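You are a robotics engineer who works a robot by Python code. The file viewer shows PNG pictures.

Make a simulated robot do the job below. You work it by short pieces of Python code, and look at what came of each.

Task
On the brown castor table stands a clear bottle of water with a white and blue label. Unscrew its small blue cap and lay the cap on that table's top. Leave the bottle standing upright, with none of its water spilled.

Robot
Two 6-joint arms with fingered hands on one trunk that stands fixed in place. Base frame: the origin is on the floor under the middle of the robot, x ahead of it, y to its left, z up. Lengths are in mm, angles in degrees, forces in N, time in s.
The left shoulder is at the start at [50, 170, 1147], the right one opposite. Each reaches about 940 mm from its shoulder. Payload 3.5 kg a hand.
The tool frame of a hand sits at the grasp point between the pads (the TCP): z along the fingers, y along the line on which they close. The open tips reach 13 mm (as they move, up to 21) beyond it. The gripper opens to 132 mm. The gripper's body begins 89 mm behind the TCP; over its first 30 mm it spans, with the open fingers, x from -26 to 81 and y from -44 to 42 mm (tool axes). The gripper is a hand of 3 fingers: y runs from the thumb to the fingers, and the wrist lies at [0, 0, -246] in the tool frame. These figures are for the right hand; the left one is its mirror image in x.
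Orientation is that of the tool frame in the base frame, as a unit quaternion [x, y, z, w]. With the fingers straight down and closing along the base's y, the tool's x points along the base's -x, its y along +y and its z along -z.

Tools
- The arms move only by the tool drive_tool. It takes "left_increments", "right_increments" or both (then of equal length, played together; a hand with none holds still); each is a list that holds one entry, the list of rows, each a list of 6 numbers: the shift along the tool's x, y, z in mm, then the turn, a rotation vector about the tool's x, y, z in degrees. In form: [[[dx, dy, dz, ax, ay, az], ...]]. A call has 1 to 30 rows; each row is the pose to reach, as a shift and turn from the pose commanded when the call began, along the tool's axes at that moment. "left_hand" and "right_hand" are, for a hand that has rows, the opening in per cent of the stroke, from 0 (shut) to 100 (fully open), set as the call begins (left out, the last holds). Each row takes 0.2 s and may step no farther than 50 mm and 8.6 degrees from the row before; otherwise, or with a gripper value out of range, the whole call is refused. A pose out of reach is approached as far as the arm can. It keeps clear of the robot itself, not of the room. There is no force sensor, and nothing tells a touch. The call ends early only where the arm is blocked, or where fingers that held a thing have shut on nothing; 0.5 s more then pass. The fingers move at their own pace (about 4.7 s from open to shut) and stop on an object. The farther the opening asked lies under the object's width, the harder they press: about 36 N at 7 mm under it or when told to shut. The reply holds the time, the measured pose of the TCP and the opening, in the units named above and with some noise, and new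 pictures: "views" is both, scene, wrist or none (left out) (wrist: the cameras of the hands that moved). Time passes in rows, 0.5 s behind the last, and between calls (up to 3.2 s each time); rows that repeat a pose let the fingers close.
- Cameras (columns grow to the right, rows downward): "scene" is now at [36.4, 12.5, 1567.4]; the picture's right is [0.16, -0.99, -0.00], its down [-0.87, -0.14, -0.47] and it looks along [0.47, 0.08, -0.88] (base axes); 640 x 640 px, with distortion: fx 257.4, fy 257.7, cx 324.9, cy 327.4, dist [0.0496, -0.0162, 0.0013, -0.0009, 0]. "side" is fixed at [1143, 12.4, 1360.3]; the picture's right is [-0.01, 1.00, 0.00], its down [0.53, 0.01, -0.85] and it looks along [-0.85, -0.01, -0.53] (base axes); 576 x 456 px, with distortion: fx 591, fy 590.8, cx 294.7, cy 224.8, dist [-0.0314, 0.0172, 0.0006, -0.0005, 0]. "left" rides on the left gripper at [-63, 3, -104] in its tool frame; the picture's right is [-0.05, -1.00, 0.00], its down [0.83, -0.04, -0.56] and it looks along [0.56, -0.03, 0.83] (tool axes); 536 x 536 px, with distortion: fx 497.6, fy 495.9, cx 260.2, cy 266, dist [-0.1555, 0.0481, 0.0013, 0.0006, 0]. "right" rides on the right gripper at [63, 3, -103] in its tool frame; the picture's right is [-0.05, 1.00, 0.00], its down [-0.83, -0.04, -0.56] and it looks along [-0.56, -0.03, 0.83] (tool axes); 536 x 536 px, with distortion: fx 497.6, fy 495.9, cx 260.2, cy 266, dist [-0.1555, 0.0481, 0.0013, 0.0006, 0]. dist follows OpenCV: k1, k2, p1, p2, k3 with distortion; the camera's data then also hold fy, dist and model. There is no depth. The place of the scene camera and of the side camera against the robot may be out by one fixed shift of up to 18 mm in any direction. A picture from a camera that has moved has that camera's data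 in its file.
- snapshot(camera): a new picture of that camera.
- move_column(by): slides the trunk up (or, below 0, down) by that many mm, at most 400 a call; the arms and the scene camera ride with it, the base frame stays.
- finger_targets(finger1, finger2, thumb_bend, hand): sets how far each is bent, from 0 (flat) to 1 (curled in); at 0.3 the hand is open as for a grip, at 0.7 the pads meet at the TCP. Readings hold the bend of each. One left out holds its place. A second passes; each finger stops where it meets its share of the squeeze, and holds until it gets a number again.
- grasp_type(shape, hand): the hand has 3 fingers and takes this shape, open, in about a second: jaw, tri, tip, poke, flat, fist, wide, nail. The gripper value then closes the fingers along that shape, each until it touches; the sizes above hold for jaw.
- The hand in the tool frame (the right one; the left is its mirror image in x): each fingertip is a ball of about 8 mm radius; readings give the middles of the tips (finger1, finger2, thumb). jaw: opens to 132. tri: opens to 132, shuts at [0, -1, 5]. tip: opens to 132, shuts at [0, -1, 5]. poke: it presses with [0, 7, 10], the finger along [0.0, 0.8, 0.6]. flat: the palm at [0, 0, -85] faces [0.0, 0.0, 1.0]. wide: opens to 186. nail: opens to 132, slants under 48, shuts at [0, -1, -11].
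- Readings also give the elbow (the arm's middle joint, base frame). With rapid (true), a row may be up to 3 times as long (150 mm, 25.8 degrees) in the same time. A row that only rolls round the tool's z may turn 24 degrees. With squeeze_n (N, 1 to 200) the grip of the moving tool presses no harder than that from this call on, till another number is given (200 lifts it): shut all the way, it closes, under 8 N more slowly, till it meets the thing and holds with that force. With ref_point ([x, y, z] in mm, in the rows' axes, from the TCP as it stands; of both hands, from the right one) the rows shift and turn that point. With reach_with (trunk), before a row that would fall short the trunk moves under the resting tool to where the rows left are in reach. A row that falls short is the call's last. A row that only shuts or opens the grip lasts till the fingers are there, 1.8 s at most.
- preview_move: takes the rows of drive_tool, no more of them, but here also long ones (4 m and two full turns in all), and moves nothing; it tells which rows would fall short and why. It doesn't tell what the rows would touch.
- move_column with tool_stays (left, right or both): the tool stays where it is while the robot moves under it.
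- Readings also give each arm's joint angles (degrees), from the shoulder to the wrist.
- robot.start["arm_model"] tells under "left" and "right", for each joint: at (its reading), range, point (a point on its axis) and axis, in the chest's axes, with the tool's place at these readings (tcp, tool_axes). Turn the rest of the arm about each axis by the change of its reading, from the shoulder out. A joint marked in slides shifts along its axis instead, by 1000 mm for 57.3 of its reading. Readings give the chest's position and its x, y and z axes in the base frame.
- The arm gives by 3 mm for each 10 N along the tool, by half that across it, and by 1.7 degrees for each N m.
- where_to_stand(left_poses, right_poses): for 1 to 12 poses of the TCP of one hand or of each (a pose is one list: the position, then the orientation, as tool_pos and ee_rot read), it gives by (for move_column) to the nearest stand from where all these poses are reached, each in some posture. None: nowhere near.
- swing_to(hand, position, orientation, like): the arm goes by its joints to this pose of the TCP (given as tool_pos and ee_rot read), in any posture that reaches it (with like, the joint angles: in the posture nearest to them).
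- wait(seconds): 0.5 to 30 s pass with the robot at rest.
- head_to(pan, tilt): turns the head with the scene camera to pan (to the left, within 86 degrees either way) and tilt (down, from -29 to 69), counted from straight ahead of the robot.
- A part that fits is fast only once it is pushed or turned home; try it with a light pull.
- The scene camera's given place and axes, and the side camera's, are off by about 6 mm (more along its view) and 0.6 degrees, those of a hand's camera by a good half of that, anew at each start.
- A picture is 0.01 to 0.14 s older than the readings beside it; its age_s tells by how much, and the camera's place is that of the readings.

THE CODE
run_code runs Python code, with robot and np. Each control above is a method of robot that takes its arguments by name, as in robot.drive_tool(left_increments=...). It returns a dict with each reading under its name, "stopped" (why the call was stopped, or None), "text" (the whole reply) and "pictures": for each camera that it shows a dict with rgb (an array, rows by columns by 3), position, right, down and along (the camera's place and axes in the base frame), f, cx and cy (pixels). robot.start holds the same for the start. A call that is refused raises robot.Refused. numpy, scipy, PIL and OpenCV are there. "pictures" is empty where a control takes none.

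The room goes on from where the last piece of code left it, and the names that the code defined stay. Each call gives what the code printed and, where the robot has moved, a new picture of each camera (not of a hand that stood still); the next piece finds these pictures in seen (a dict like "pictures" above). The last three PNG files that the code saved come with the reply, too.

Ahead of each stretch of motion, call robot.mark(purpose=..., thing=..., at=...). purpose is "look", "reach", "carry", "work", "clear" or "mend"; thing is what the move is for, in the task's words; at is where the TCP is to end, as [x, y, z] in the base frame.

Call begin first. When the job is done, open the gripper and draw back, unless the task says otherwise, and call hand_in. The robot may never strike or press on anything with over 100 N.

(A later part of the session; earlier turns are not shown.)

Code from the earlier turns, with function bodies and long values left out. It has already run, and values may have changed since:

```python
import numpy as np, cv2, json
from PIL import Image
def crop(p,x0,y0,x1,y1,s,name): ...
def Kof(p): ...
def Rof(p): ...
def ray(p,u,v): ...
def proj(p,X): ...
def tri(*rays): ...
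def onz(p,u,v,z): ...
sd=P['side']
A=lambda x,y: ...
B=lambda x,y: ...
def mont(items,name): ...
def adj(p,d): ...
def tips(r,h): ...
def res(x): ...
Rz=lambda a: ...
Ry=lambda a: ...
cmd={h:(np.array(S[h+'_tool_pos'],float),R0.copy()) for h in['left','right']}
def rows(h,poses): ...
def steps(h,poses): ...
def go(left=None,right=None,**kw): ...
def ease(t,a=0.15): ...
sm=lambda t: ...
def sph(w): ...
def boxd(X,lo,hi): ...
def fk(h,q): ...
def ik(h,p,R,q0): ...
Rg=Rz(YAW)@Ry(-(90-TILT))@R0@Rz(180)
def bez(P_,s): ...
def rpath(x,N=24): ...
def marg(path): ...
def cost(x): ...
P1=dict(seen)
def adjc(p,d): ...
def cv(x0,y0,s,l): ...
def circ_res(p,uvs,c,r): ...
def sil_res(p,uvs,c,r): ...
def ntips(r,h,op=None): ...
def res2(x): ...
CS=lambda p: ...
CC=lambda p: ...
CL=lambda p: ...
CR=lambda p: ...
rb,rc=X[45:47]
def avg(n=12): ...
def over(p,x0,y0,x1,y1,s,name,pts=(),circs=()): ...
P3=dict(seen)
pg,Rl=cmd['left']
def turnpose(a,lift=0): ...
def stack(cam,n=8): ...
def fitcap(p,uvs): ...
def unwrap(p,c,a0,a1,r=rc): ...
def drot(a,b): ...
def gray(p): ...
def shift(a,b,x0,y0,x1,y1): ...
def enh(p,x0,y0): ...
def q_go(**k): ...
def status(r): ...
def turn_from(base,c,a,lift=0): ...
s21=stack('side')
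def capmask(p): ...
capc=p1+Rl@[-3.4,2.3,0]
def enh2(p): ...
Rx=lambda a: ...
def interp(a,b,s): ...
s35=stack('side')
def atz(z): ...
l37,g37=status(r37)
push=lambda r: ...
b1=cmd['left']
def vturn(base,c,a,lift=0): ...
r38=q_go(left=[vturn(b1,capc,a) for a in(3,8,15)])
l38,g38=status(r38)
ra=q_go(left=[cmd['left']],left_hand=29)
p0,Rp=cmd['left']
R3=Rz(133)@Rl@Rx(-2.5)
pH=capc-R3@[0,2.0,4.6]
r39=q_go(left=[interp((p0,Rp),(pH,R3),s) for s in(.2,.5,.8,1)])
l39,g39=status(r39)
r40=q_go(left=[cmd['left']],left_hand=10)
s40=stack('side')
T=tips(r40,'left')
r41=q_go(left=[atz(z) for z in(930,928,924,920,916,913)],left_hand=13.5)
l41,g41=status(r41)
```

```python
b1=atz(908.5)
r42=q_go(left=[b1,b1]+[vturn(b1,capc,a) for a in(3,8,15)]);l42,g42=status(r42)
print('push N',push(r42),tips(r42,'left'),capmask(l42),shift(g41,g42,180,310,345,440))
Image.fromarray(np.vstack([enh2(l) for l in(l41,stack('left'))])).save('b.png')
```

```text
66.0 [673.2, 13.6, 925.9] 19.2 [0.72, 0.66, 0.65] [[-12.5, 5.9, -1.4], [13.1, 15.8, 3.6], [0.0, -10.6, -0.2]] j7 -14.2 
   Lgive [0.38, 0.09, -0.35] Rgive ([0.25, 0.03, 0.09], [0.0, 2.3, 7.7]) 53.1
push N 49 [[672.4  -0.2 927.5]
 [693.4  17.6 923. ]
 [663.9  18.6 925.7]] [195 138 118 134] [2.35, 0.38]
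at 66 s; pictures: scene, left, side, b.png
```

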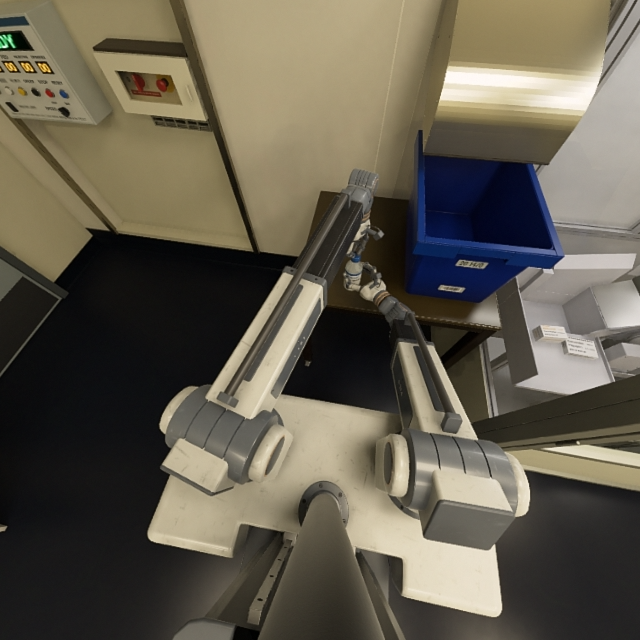

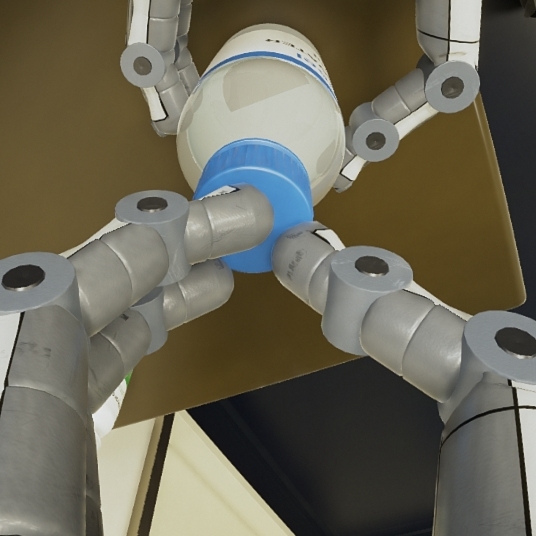

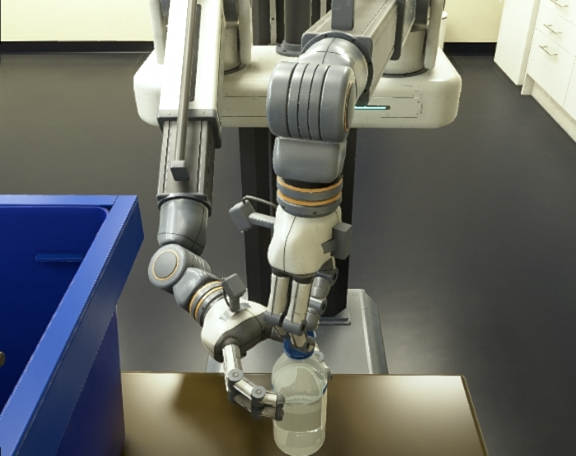

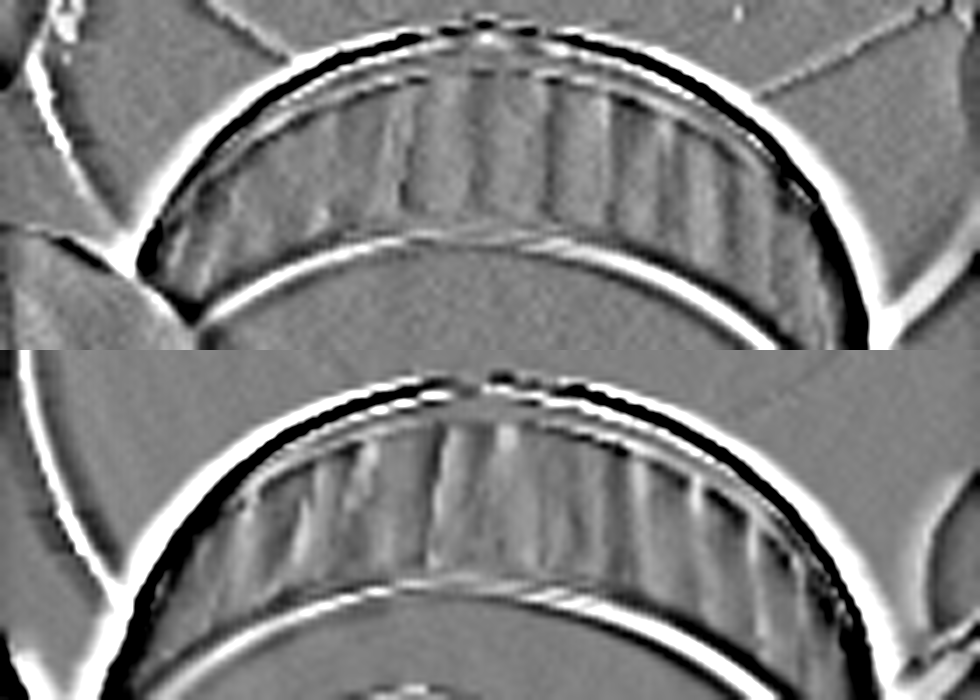

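```python
robot.mark(purpose='mend',thing='small blue cap',at=[676,10,940])
r43=q_go(left=[atz(z) for z in(915,925,935)],right=[cmd['right']]*3,squeeze_n=120);l43,g43=status(r43);print(r43['right_fingertips'],r43['right_bend'])
crop(P1['side'],170,260,270,360,9,'a.png')
crop(P3['left'],0,120,140,300,5,'b.png')
```

```text
67.8 [674.2, 12.1, 936.7] 16.9 [0.65, 0.65, 0.65] [[-12.2, 16.8, 5.1], [12.3, 16.0, 4.5], [-0.2, -17.8, 3.8]] j7 -14.0 
   Lgive [0.04, 0.2, -0.27] Rgive ([0.24, -0.03, 0.0], [2.4, 2.2, 7.2]) 53.1
[[12.4, 34.3, 3.6], [-12.4, 34.3, 4.0], [-0.7, -36.0, 4.0]] [0.55, 0.55, 0.54]
at 68 s; pictures: scene, left, side, a.png, b.png
```

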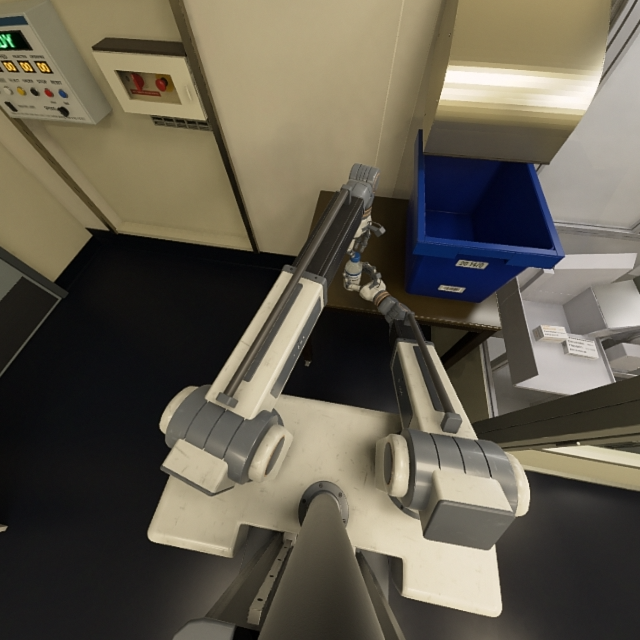

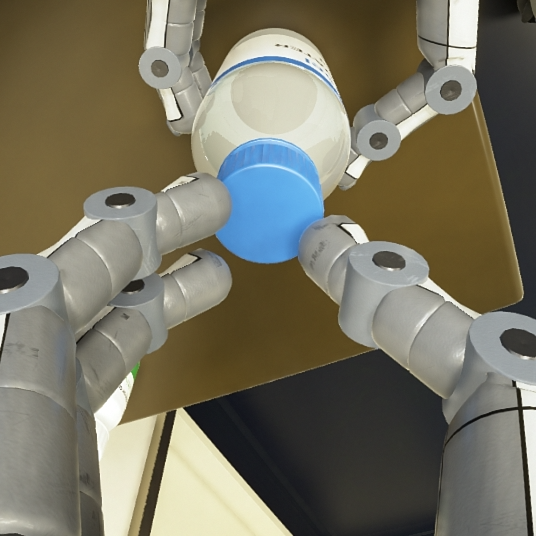

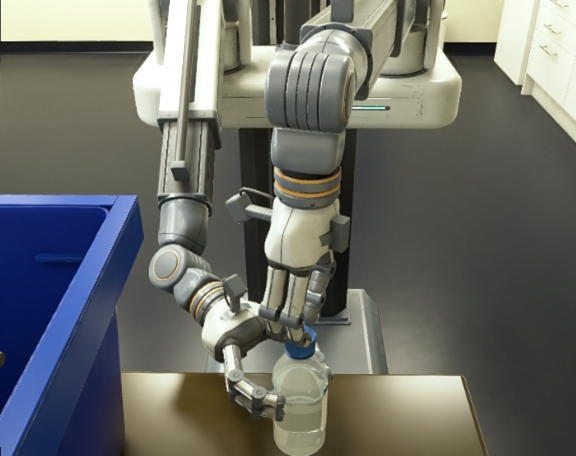

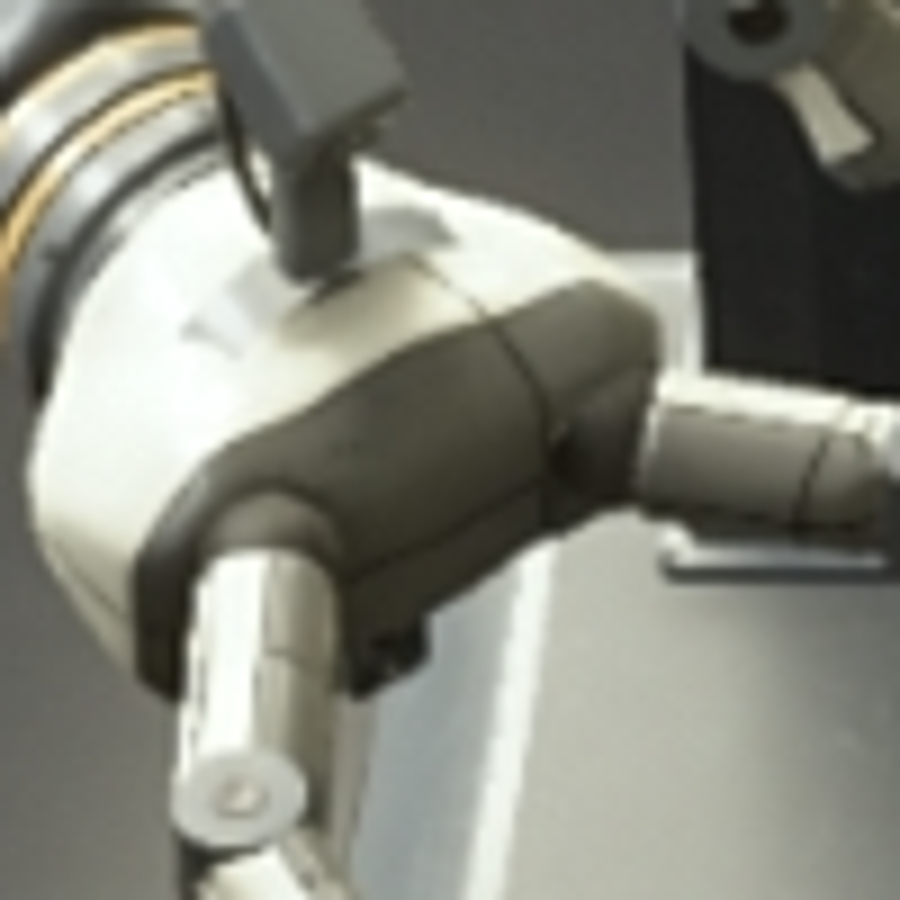

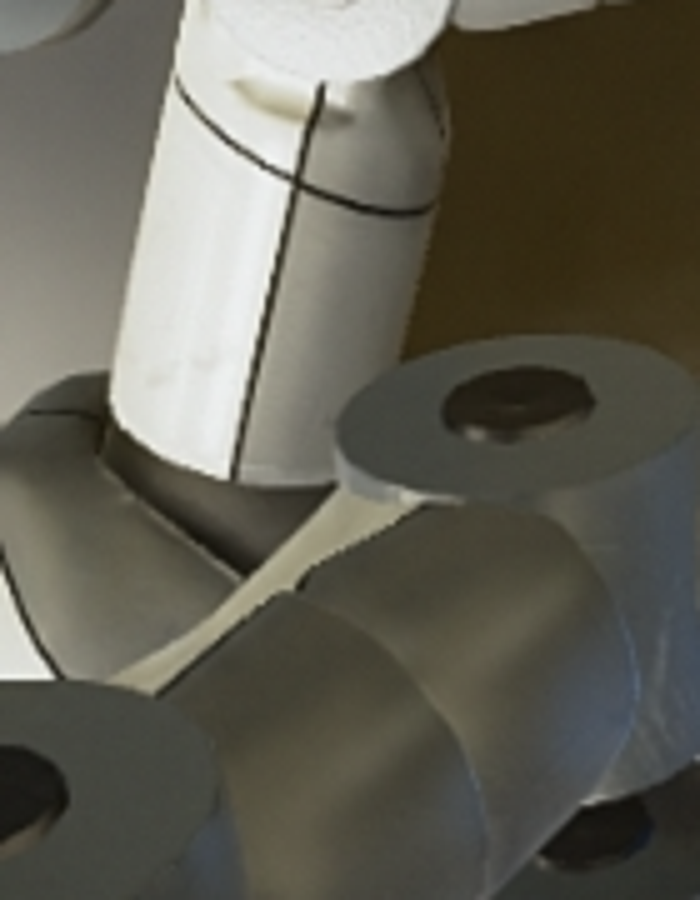

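```python
p0,Rp=cmd['left'];R4=Rz(285)@Rl
robot.mark(purpose='reach',thing='small blue cap',at=[676,10,838])
r44=q_go(left=[(p0,Rp@Rz(-137*ease(i/7,.12))) for i in range(1,8)],squeeze_n=200)
r45=robot.grasp_type(shape='wide',hand='left');status(r45)
pP=capc.copy();pP[2]=838;a0_=cmd['left']
path=[interp(a0_,(pP,R4),ease(i/9,.3)) for i in range(1,10)]
t=robot.preview_move(left_increments=rows('left',path))['text'];print(t);assert 'every row' in t
r46=q_go(left=path);l46,g46=status(r46)
crop(stack('side'),180,240,420,456,4,'b.png')
```

```text
70.5 [673.8, 12.0, 936.8] 150.3 [0.05, 0.05, 0.32] [[-12.4, 99.9, -11.4], [12.6, 99.4, -10.8], [-0.4, -96.2, -9.6]] j7 122.9 
   Lgive [-0.18, 0.1, -0.33] Rgive ([0.25, -0.05, 0.01], [2.3, 2.2, 7.2]) 53.1
every row is in reach
left fingertips at the last pose, as now bent (base frame): [[655.0, 109.0, 852.0], [632.0, 100.0, 851.0], [708.0, -83.0, 852.0]]
73.5 [676.5, 10.8, 840.3] 184.3 [0.03, 0.04, 0.0] [[-12.4, 101.3, -11.9], [11.6, 99.5, -10.6], [-0.1, -102.3, -15.8]] j7 123.2 
   Lgive [-0.09, -0.08, -0.34] Rgive ([0.26, -0.05, 0.01], [2.3, 2.3, 7.2]) 53.2
at 73 s; pictures: scene, left, side, b.png
```

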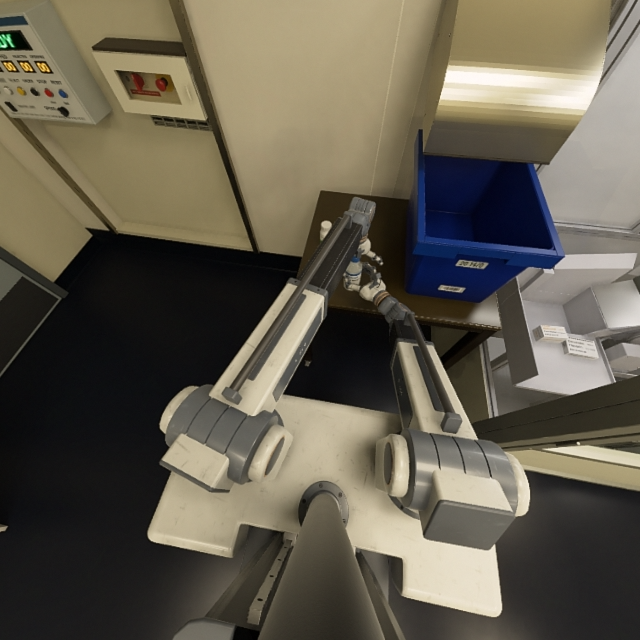

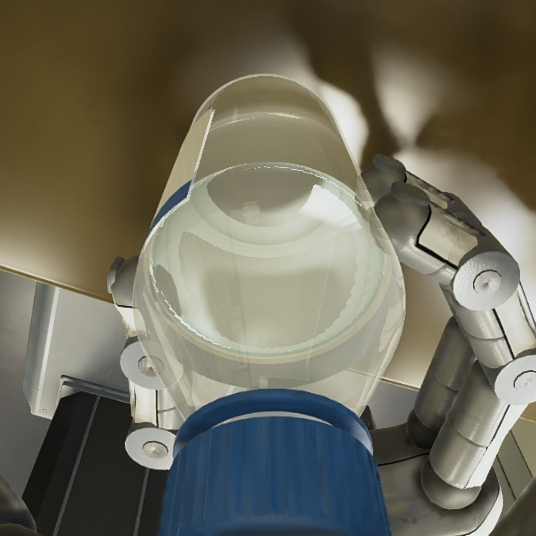

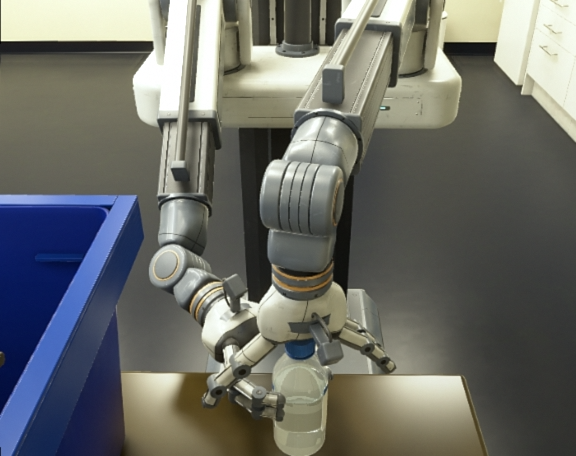

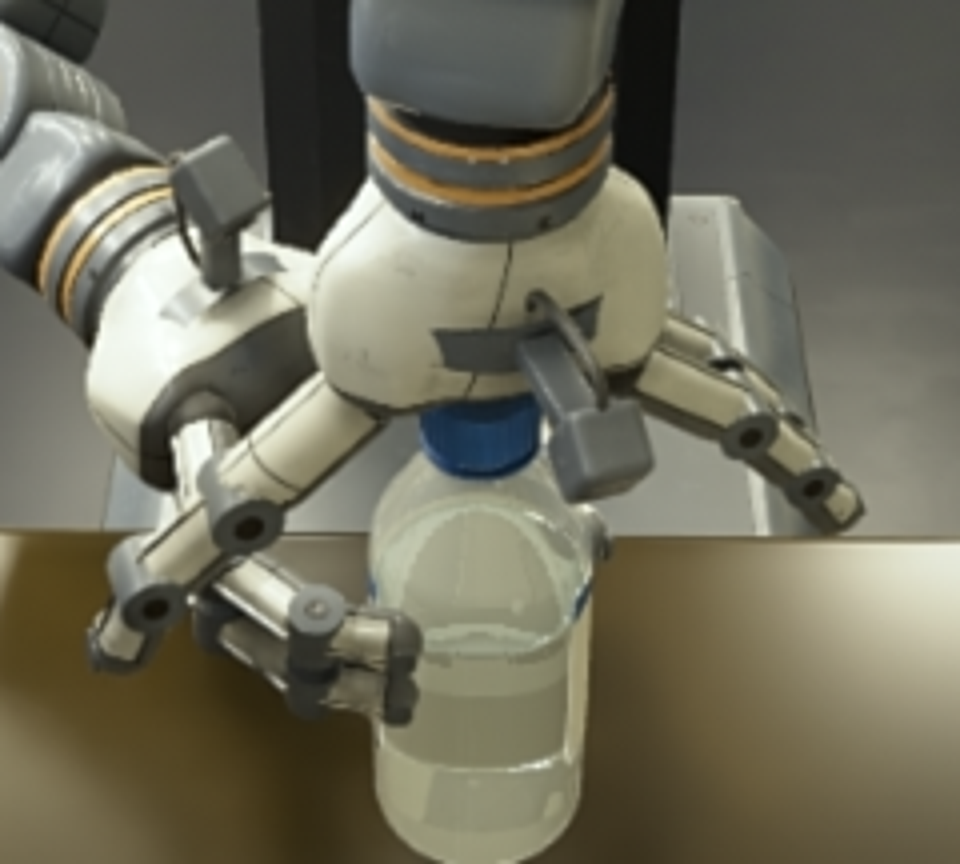

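```python
l46=stack('left');crop(l46,150,376,400,536,4,'a.png')
mont([(sd,272,318,50,50,10),(s21,276,318,50,50,10),(s35,276,318,50,50,10)],'b.png')
c=np.array([675.6,10,917]);d=CL(l46)['position']-c;d[2]=0;d/=np.linalg.norm(d)
for dz in(10,14,16,17,18,19,20,22):print(dz,proj(CL(l46),c+d*16.3-[0,0,dz]))
```

```text
10 [[257.9 424.8]]
14 [[258.  400.8]]
16 [[258.  389.7]]
17 [[258.  384.3]]
18 [[258.1 379. ]]
19 [[258.1 373.9]]
20 [[258.1 368.8]]
22 [[258.1 359.1]]
at 73 s; pictures: a.png, b.png
```

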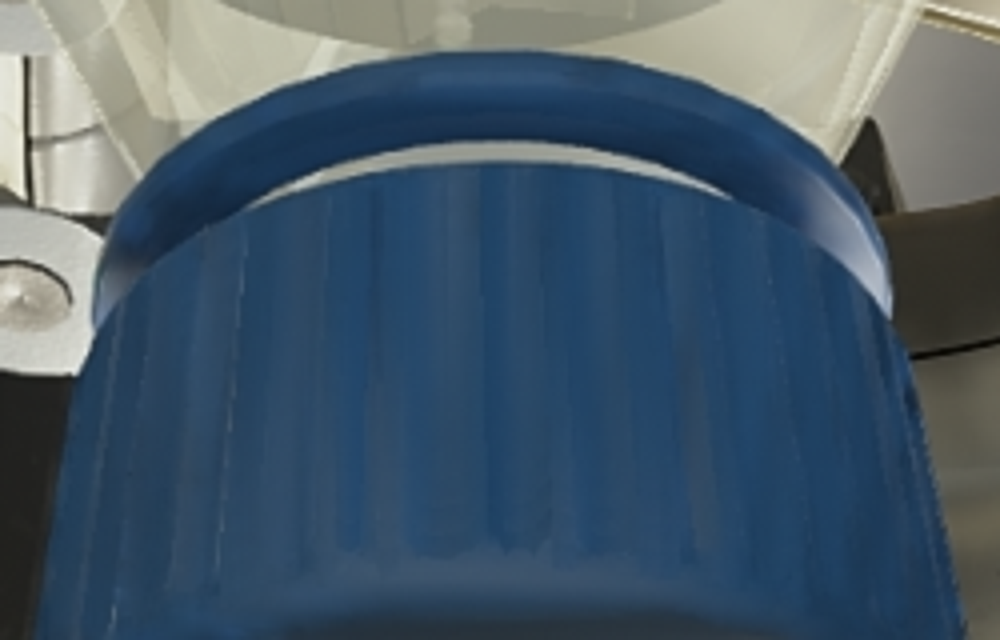

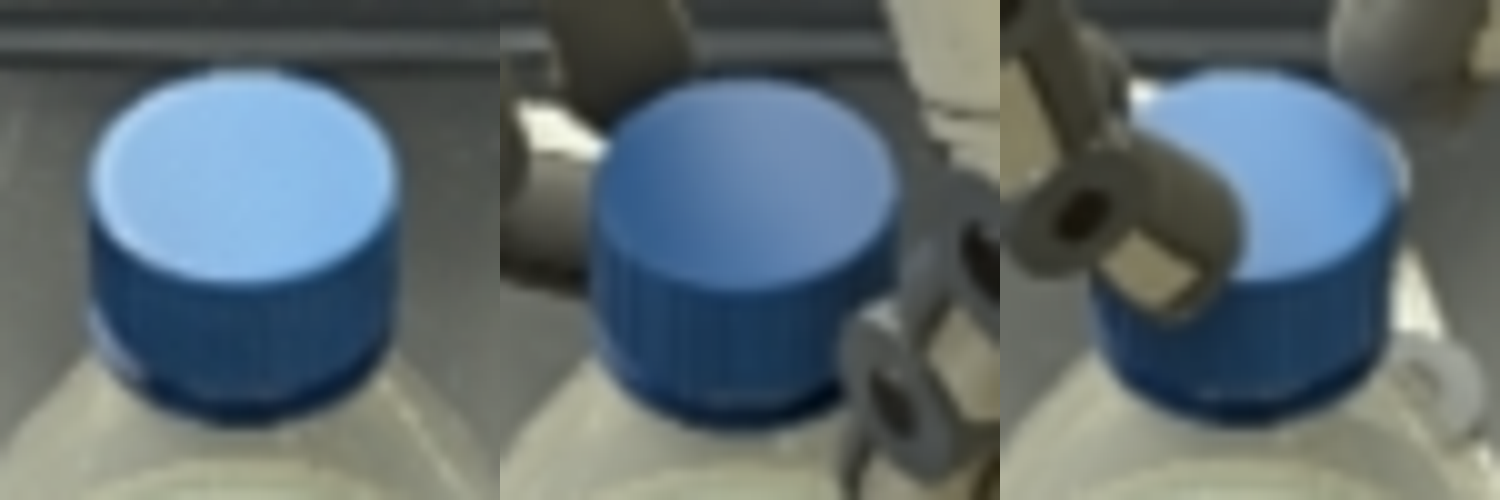

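```python
robot.mark(purpose='work',thing='small blue cap',at=[676,10,831])
push=lambda r:round((r['left_tool_pos'][2]-cmd['left'][0][2]-2.3)/0.3)
qr=cmd['right'][0]
r47=q_go(left=[atz(z) for z in(834,830.5,827,823.5,820)],right=[(qr+[0,0,1.2*i/5],Rg) for i in range(1,6)]);l47,g47=status(r47);print('push',push(r47),r47['right_tool_pos'])
l47=stack('left');crop(l47,130,376,410,536,4,'a.png')
```

```text
74.7 [676.6, 11.3, 827.4] 184.3 [0.03, 0.04, 0.0] [[-12.4, 101.3, -11.9], [11.6, 99.5, -10.6], [-0.1, -102.3, -15.8]] j7 123.2 
   Lgive [0.06, -0.33, -0.4] Rgive ([0.21, -0.01, 0.04], [2.5, 2.3, 7.4]) 53.2
push 17 [674.3, 8.0, 836.9]
at 75 s; pictures: scene, left, side, a.png
```

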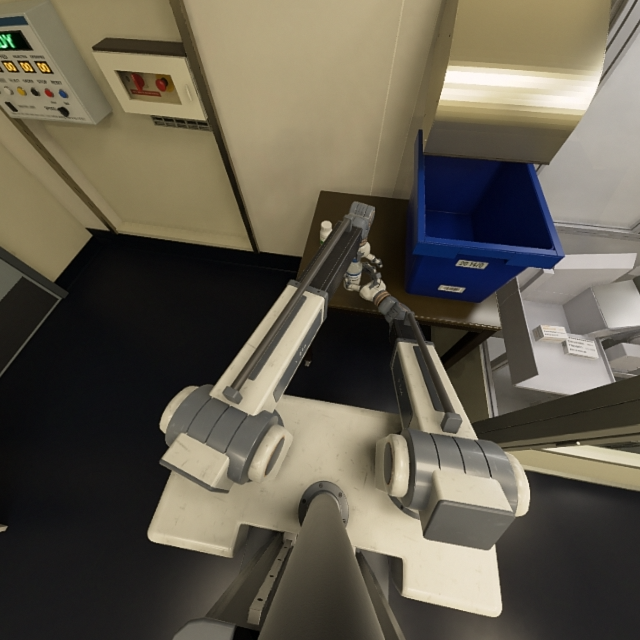

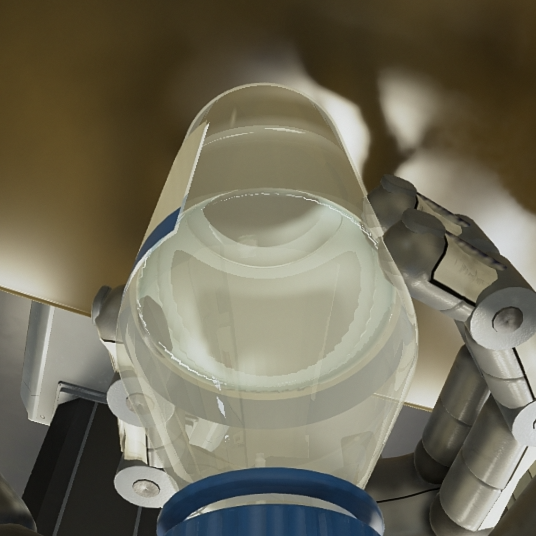

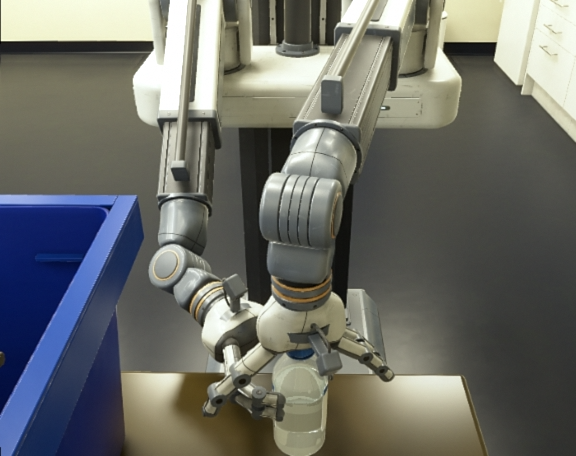

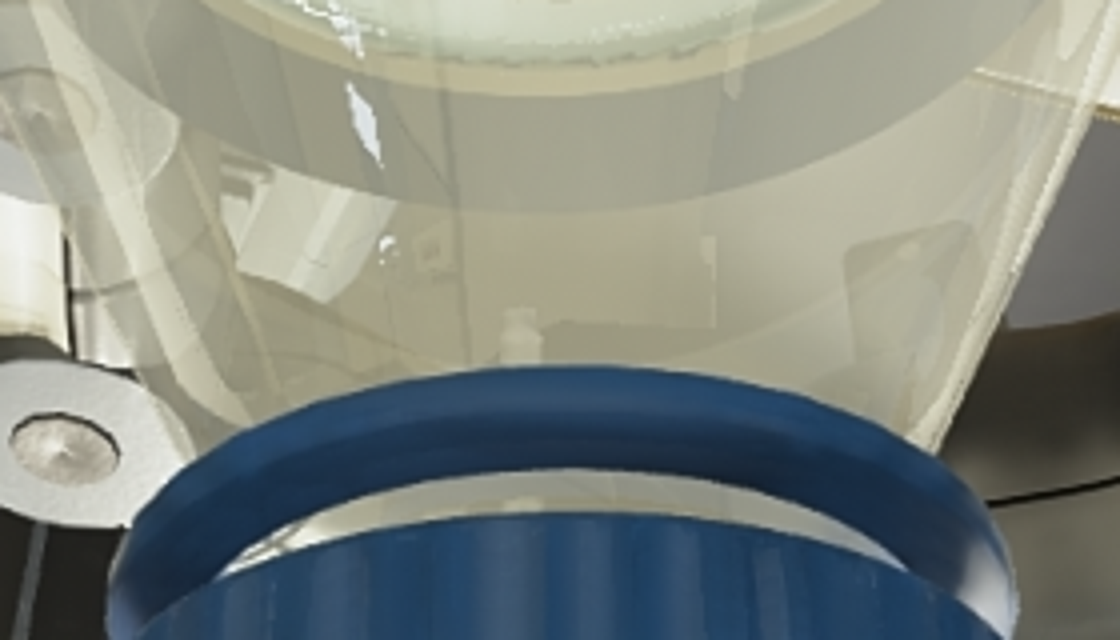

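```python
r48=q_go(left=[atz(z) for z in(816,812,808,804.5)]);l48,g48=status(r48);print('push',push(r48));l48=stack('left')
assert r48['stopped'] is None
b1=cmd['left']
r49=q_go(left=[vturn(b1,capc,a) for a in(3,7)]);l49,g49=status(r49);print('push',push(r49),shift(g48,g49,180,310,345,440));l49=stack('left')
def enh3(p):
    g=np.asarray(p['rgb']).astype(np.float32)[460:536,150:390];g=cv2.resize(g,None,fx=5,fy=5,interpolation=cv2.INTER_CUBIC)[...,0]
    return np.clip((g-15)*3.5,0,255).astype(np.uint8)
Image.fromarray(np.vstack([enh3(l) for l in(l48,l49)])).save('b.png')
```

```text
75.7 [677.6, 10.0, 826.4] 184.3 [0.03, 0.04, 0.0] [[-12.4, 101.3, -11.9], [11.6, 99.5, -10.6], [-0.1, -102.3, -15.8]] j7 123.2 
   Lgive [-0.12, -0.56, -0.4] Rgive ([0.18, -0.05, -0.01], [2.1, 2.4, 7.4]) 53.2
push 65
76.5 [677.2, 10.1, 826.5] 184.3 [0.03, 0.04, 0.0] [[-12.4, 101.3, -11.9], [11.6, 99.5, -10.6], [-0.1, -102.3, -15.8]] j7 129.5 
   Lgive [-0.21, -0.43, -0.82] Rgive ([0.18, -0.05, 0.17], [2.1, 2.4, 7.4]) 53.6
push 66 [1.91, 0.25]
at 77 s; pictures: scene, left, side, b.png
```

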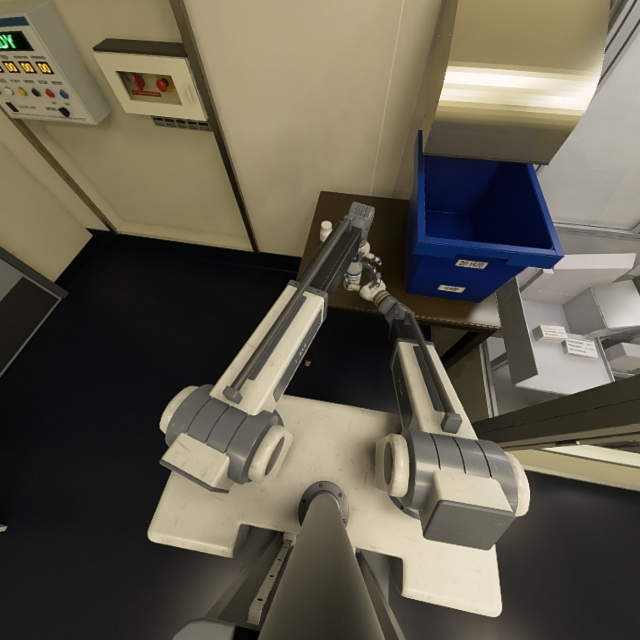

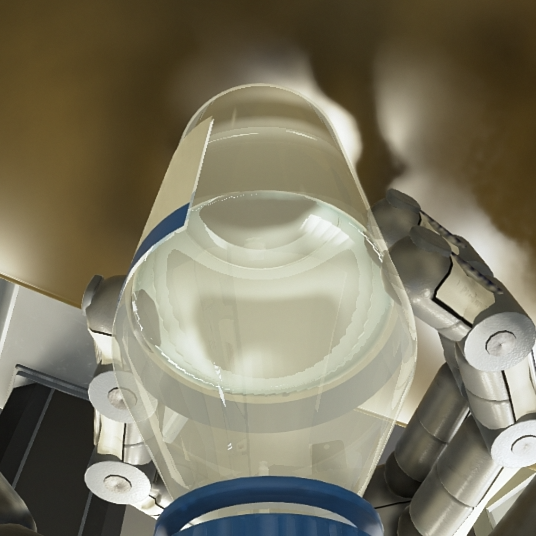

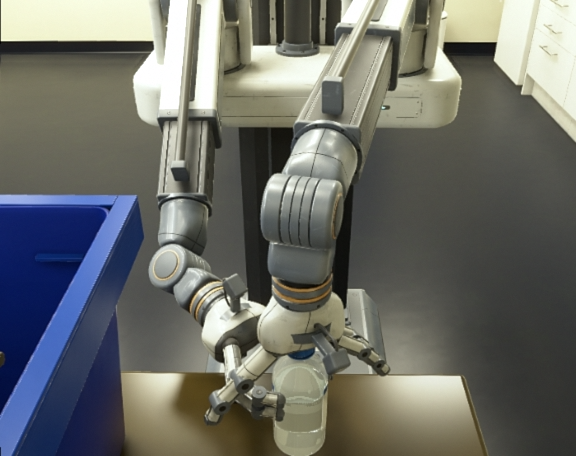

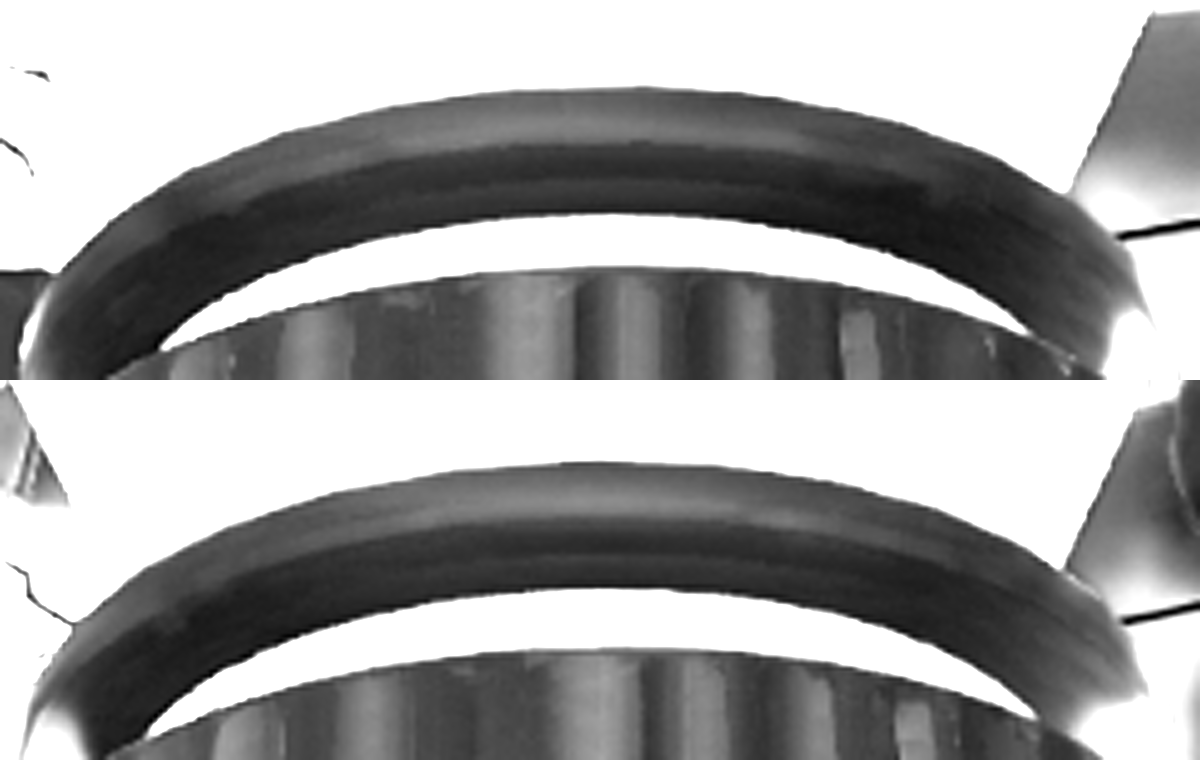

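```python
r50=robot.wait(seconds=0.5);l50,g50=status(r50);l50=stack('left')
print('push',push(r50),shift(g48,g50,180,310,345,440),'left bg',shift(l49,l50,5,300,75,420),'ribs',shift(l49,l50,230,516,340,535),'R bg',shift(g48,g49,5,95,95,165),shift(g48,g50,5,95,95,165))
Image.fromarray(np.vstack([enh3(l) for l in(l49,l50)])).save('b.png')
```

```text
77.0 [677.2, 10.2, 826.5] 184.3 [0.03, 0.04, 0.0] [[-12.4, 101.3, -11.9], [11.6, 99.5, -10.6], [-0.1, -102.3, -15.8]] j7 129.5 
   Lgive [-0.16, -0.41, -0.84] Rgive ([0.17, -0.04, 0.2], [2.2, 2.4, 7.4]) 53.6
push 66 [1.85, 0.34] left bg [0.31, -0.12] ribs [0.19, 0.21] R bg [-16.61, -9.13] [-16.75, -9.46]
at 77 s; pictures: scene, side, b.png
```

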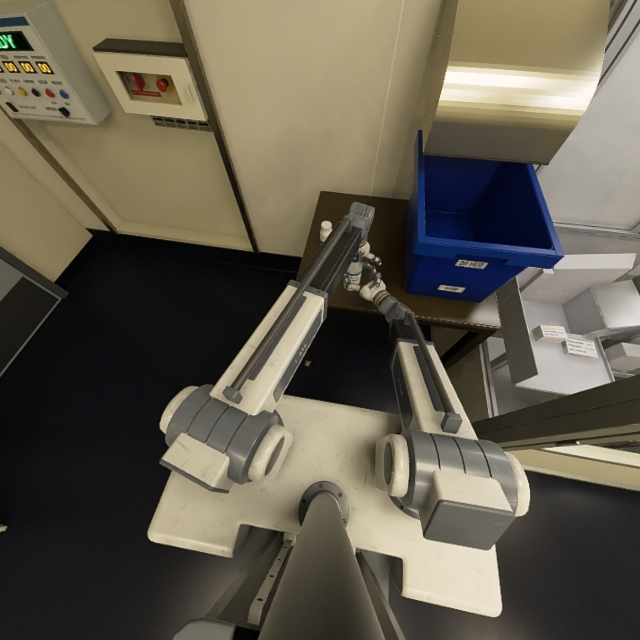

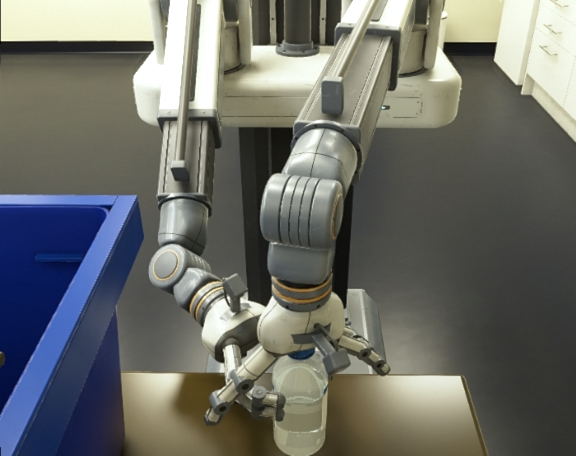

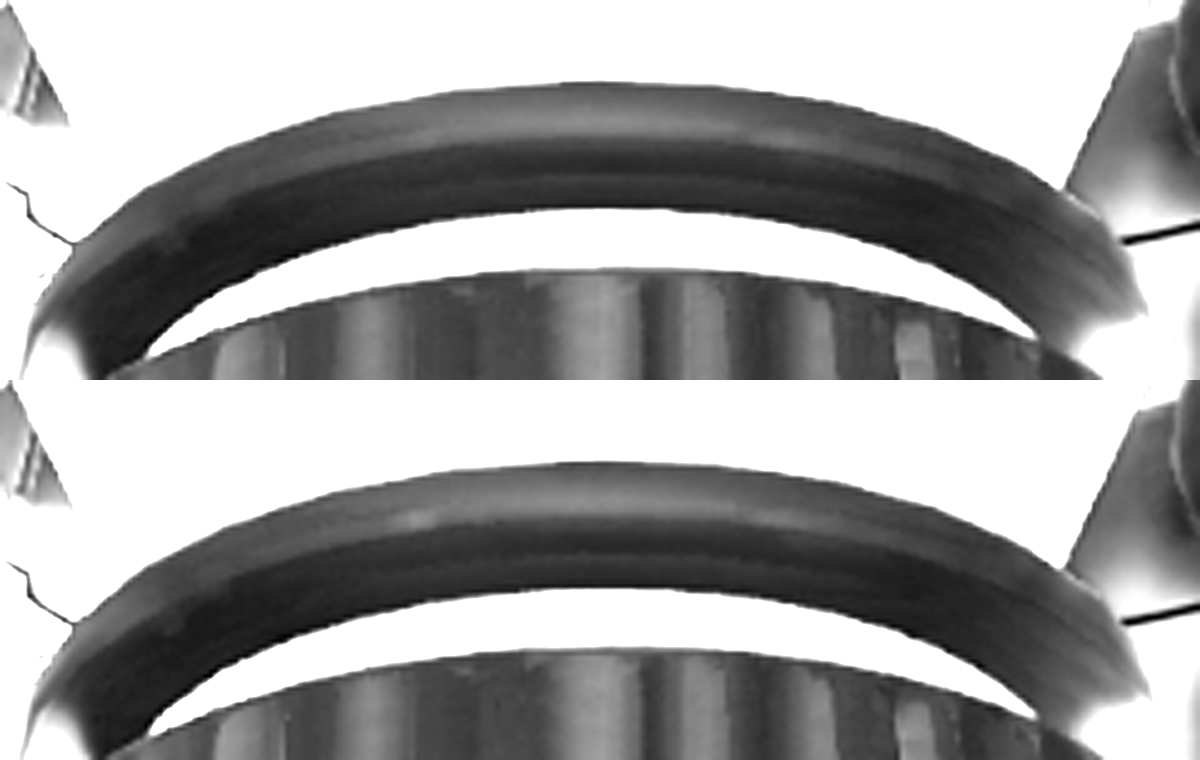

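```python
r51=q_go(left=[vturn(b1,capc,a) for a in(11,16,21)]);l51,g51=status(r51);print('push',push(r51),shift(g48,g51,180,310,345,440));l51=stack('left')
Image.fromarray(np.vstack([enh3(l) for l in(l50,l51)])).save('b.png')
```

```text
77.9 [677.4, 10.4, 826.5] 184.3 [0.03, 0.04, 0.0] [[-12.4, 101.3, -11.9], [11.6, 99.5, -10.6], [-0.1, -102.3, -15.8]] j7 143.2 
   Lgive [-0.28, -0.59, -1.23] Rgive ([0.11, 0.04, 0.41], [0.5, 2.9, 7.3]) 53.6
push 66 [3.64, 0.59]
at 78 s; pictures: scene, left, side, b.png
```

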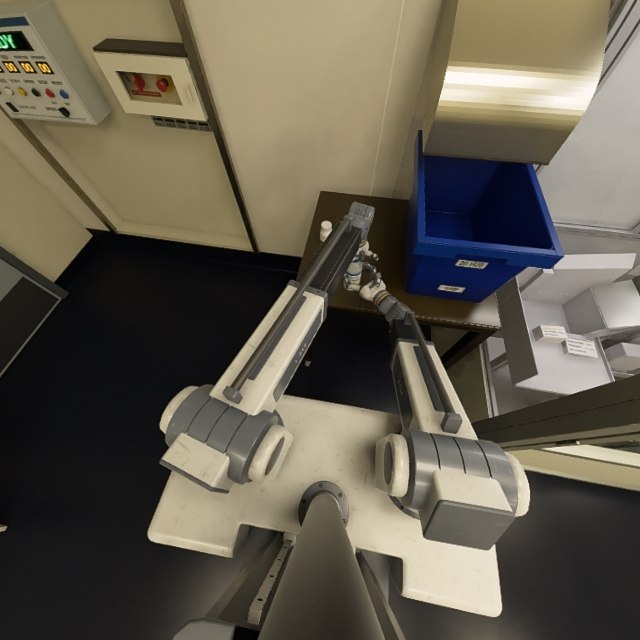

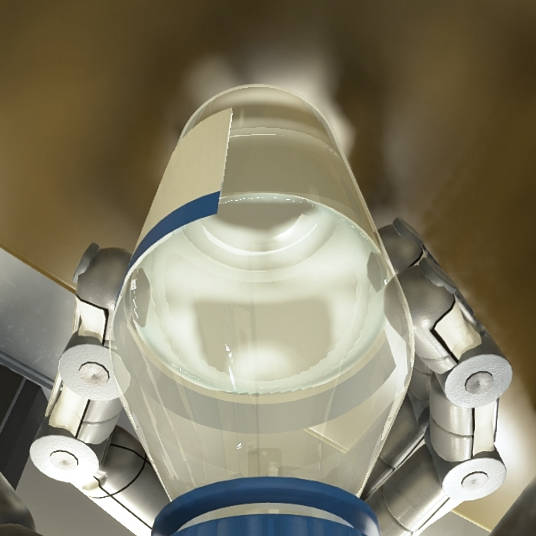

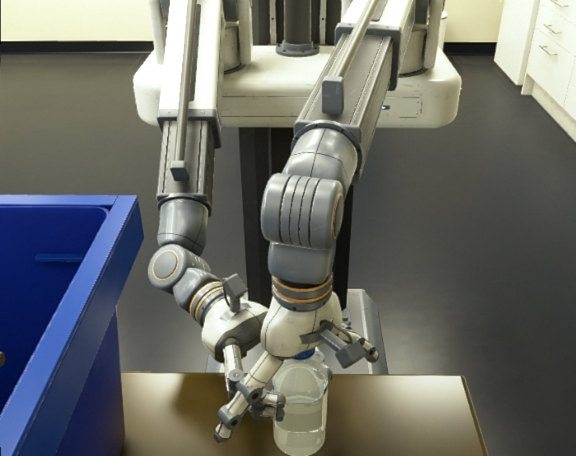

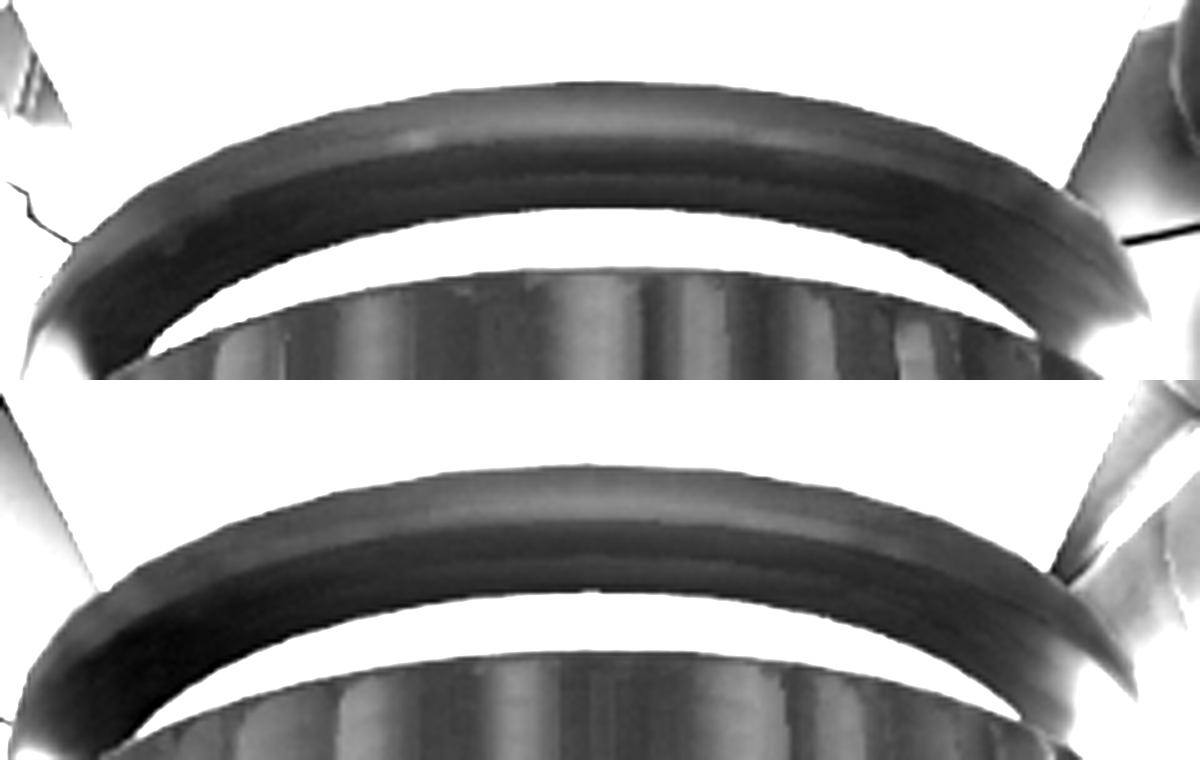

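```python
r52=q_go(left=[vturn(b1,capc,a) for a in(26,33,40)]);l52,g52=status(r52);print('push',push(r52),shift(g48,g52,180,310,345,440));l52=stack('left')
Image.fromarray(np.vstack([enh3(l) for l in(l51,l52)])).save('b.png')
```

```text
79.0 [677.2, 10.0, 827.0] 184.3 [0.03, 0.04, 0.0] [[-12.4, 101.3, -11.9], [11.6, 99.5, -10.6], [-0.1, -102.3, -15.8]] j7 162.6 
   Lgive [-0.18, -0.52, -0.83] Rgive ([0.11, 0.06, 0.46], [0.4, 2.8, 7.4]) 53.6
push 67 [4.3, 0.92]
at 79 s; pictures: scene, left, side, b.png
```

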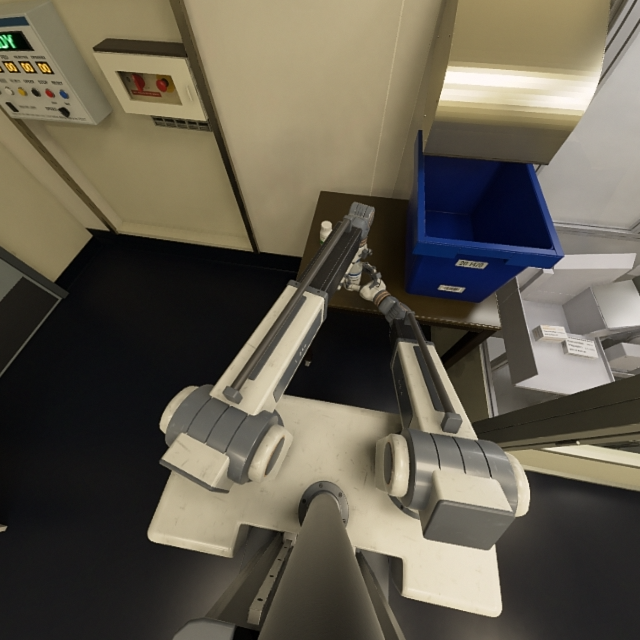

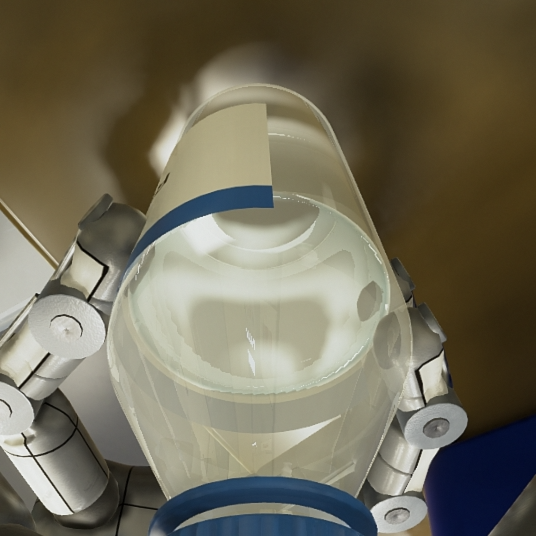

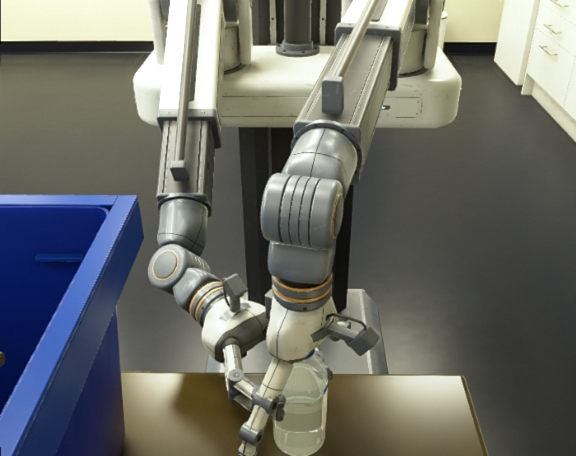

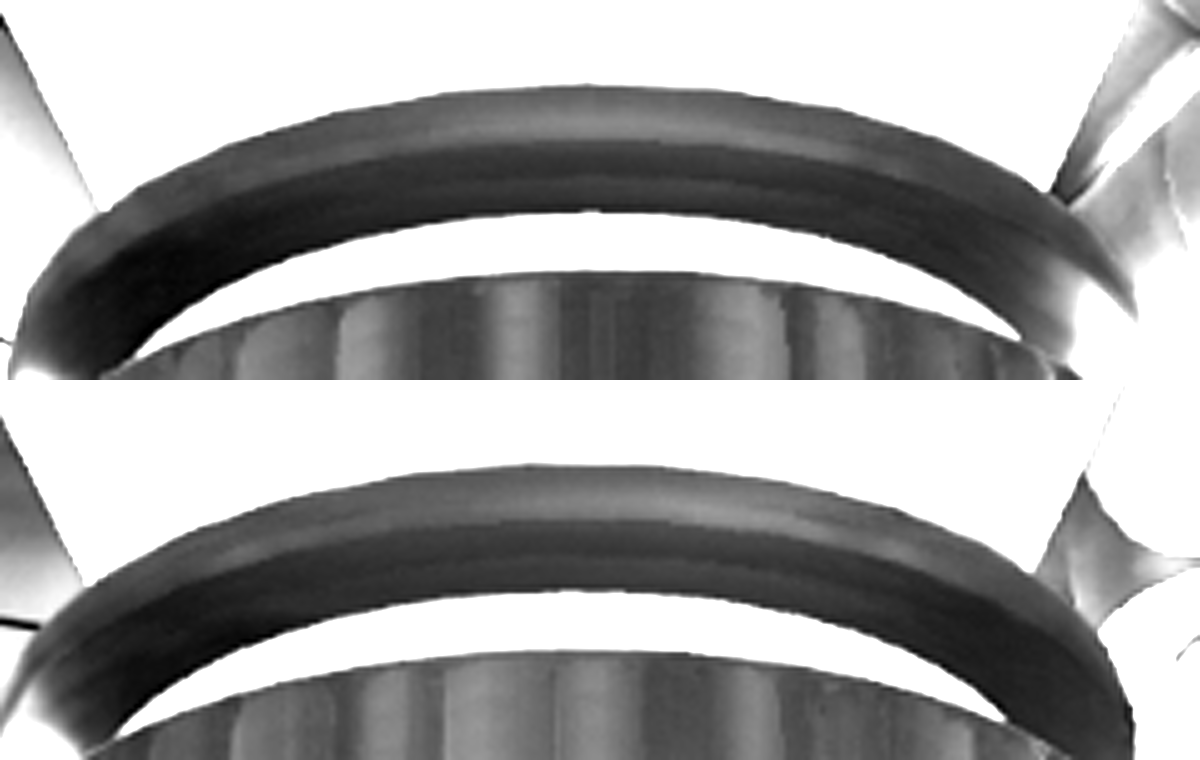

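```python
r53=q_go(left=[vturn(b1,capc,44.5)]);l53,g53=status(r53);print('push',push(r53),shift(g48,g53,180,310,345,440));l53=stack('left')
Image.fromarray(np.vstack([enh3(l)[60:] for l in(l48,l51,l52,l53)])).save('b.png')
```

```text
79.6 [677.1, 9.5, 827.0] 184.3 [0.03, 0.04, 0.0] [[-12.4, 101.3, -11.9], [11.6, 99.5, -10.6], [-0.1, -102.3, -15.8]] j7 166.9 
   Lgive [-0.41, -0.45, -0.87] Rgive ([0.11, 0.05, 0.52], [0.5, 2.8, 7.4]) 53.6
push 67 [4.66, 0.96]
at 80 s; pictures: scene, left, side, b.png
```

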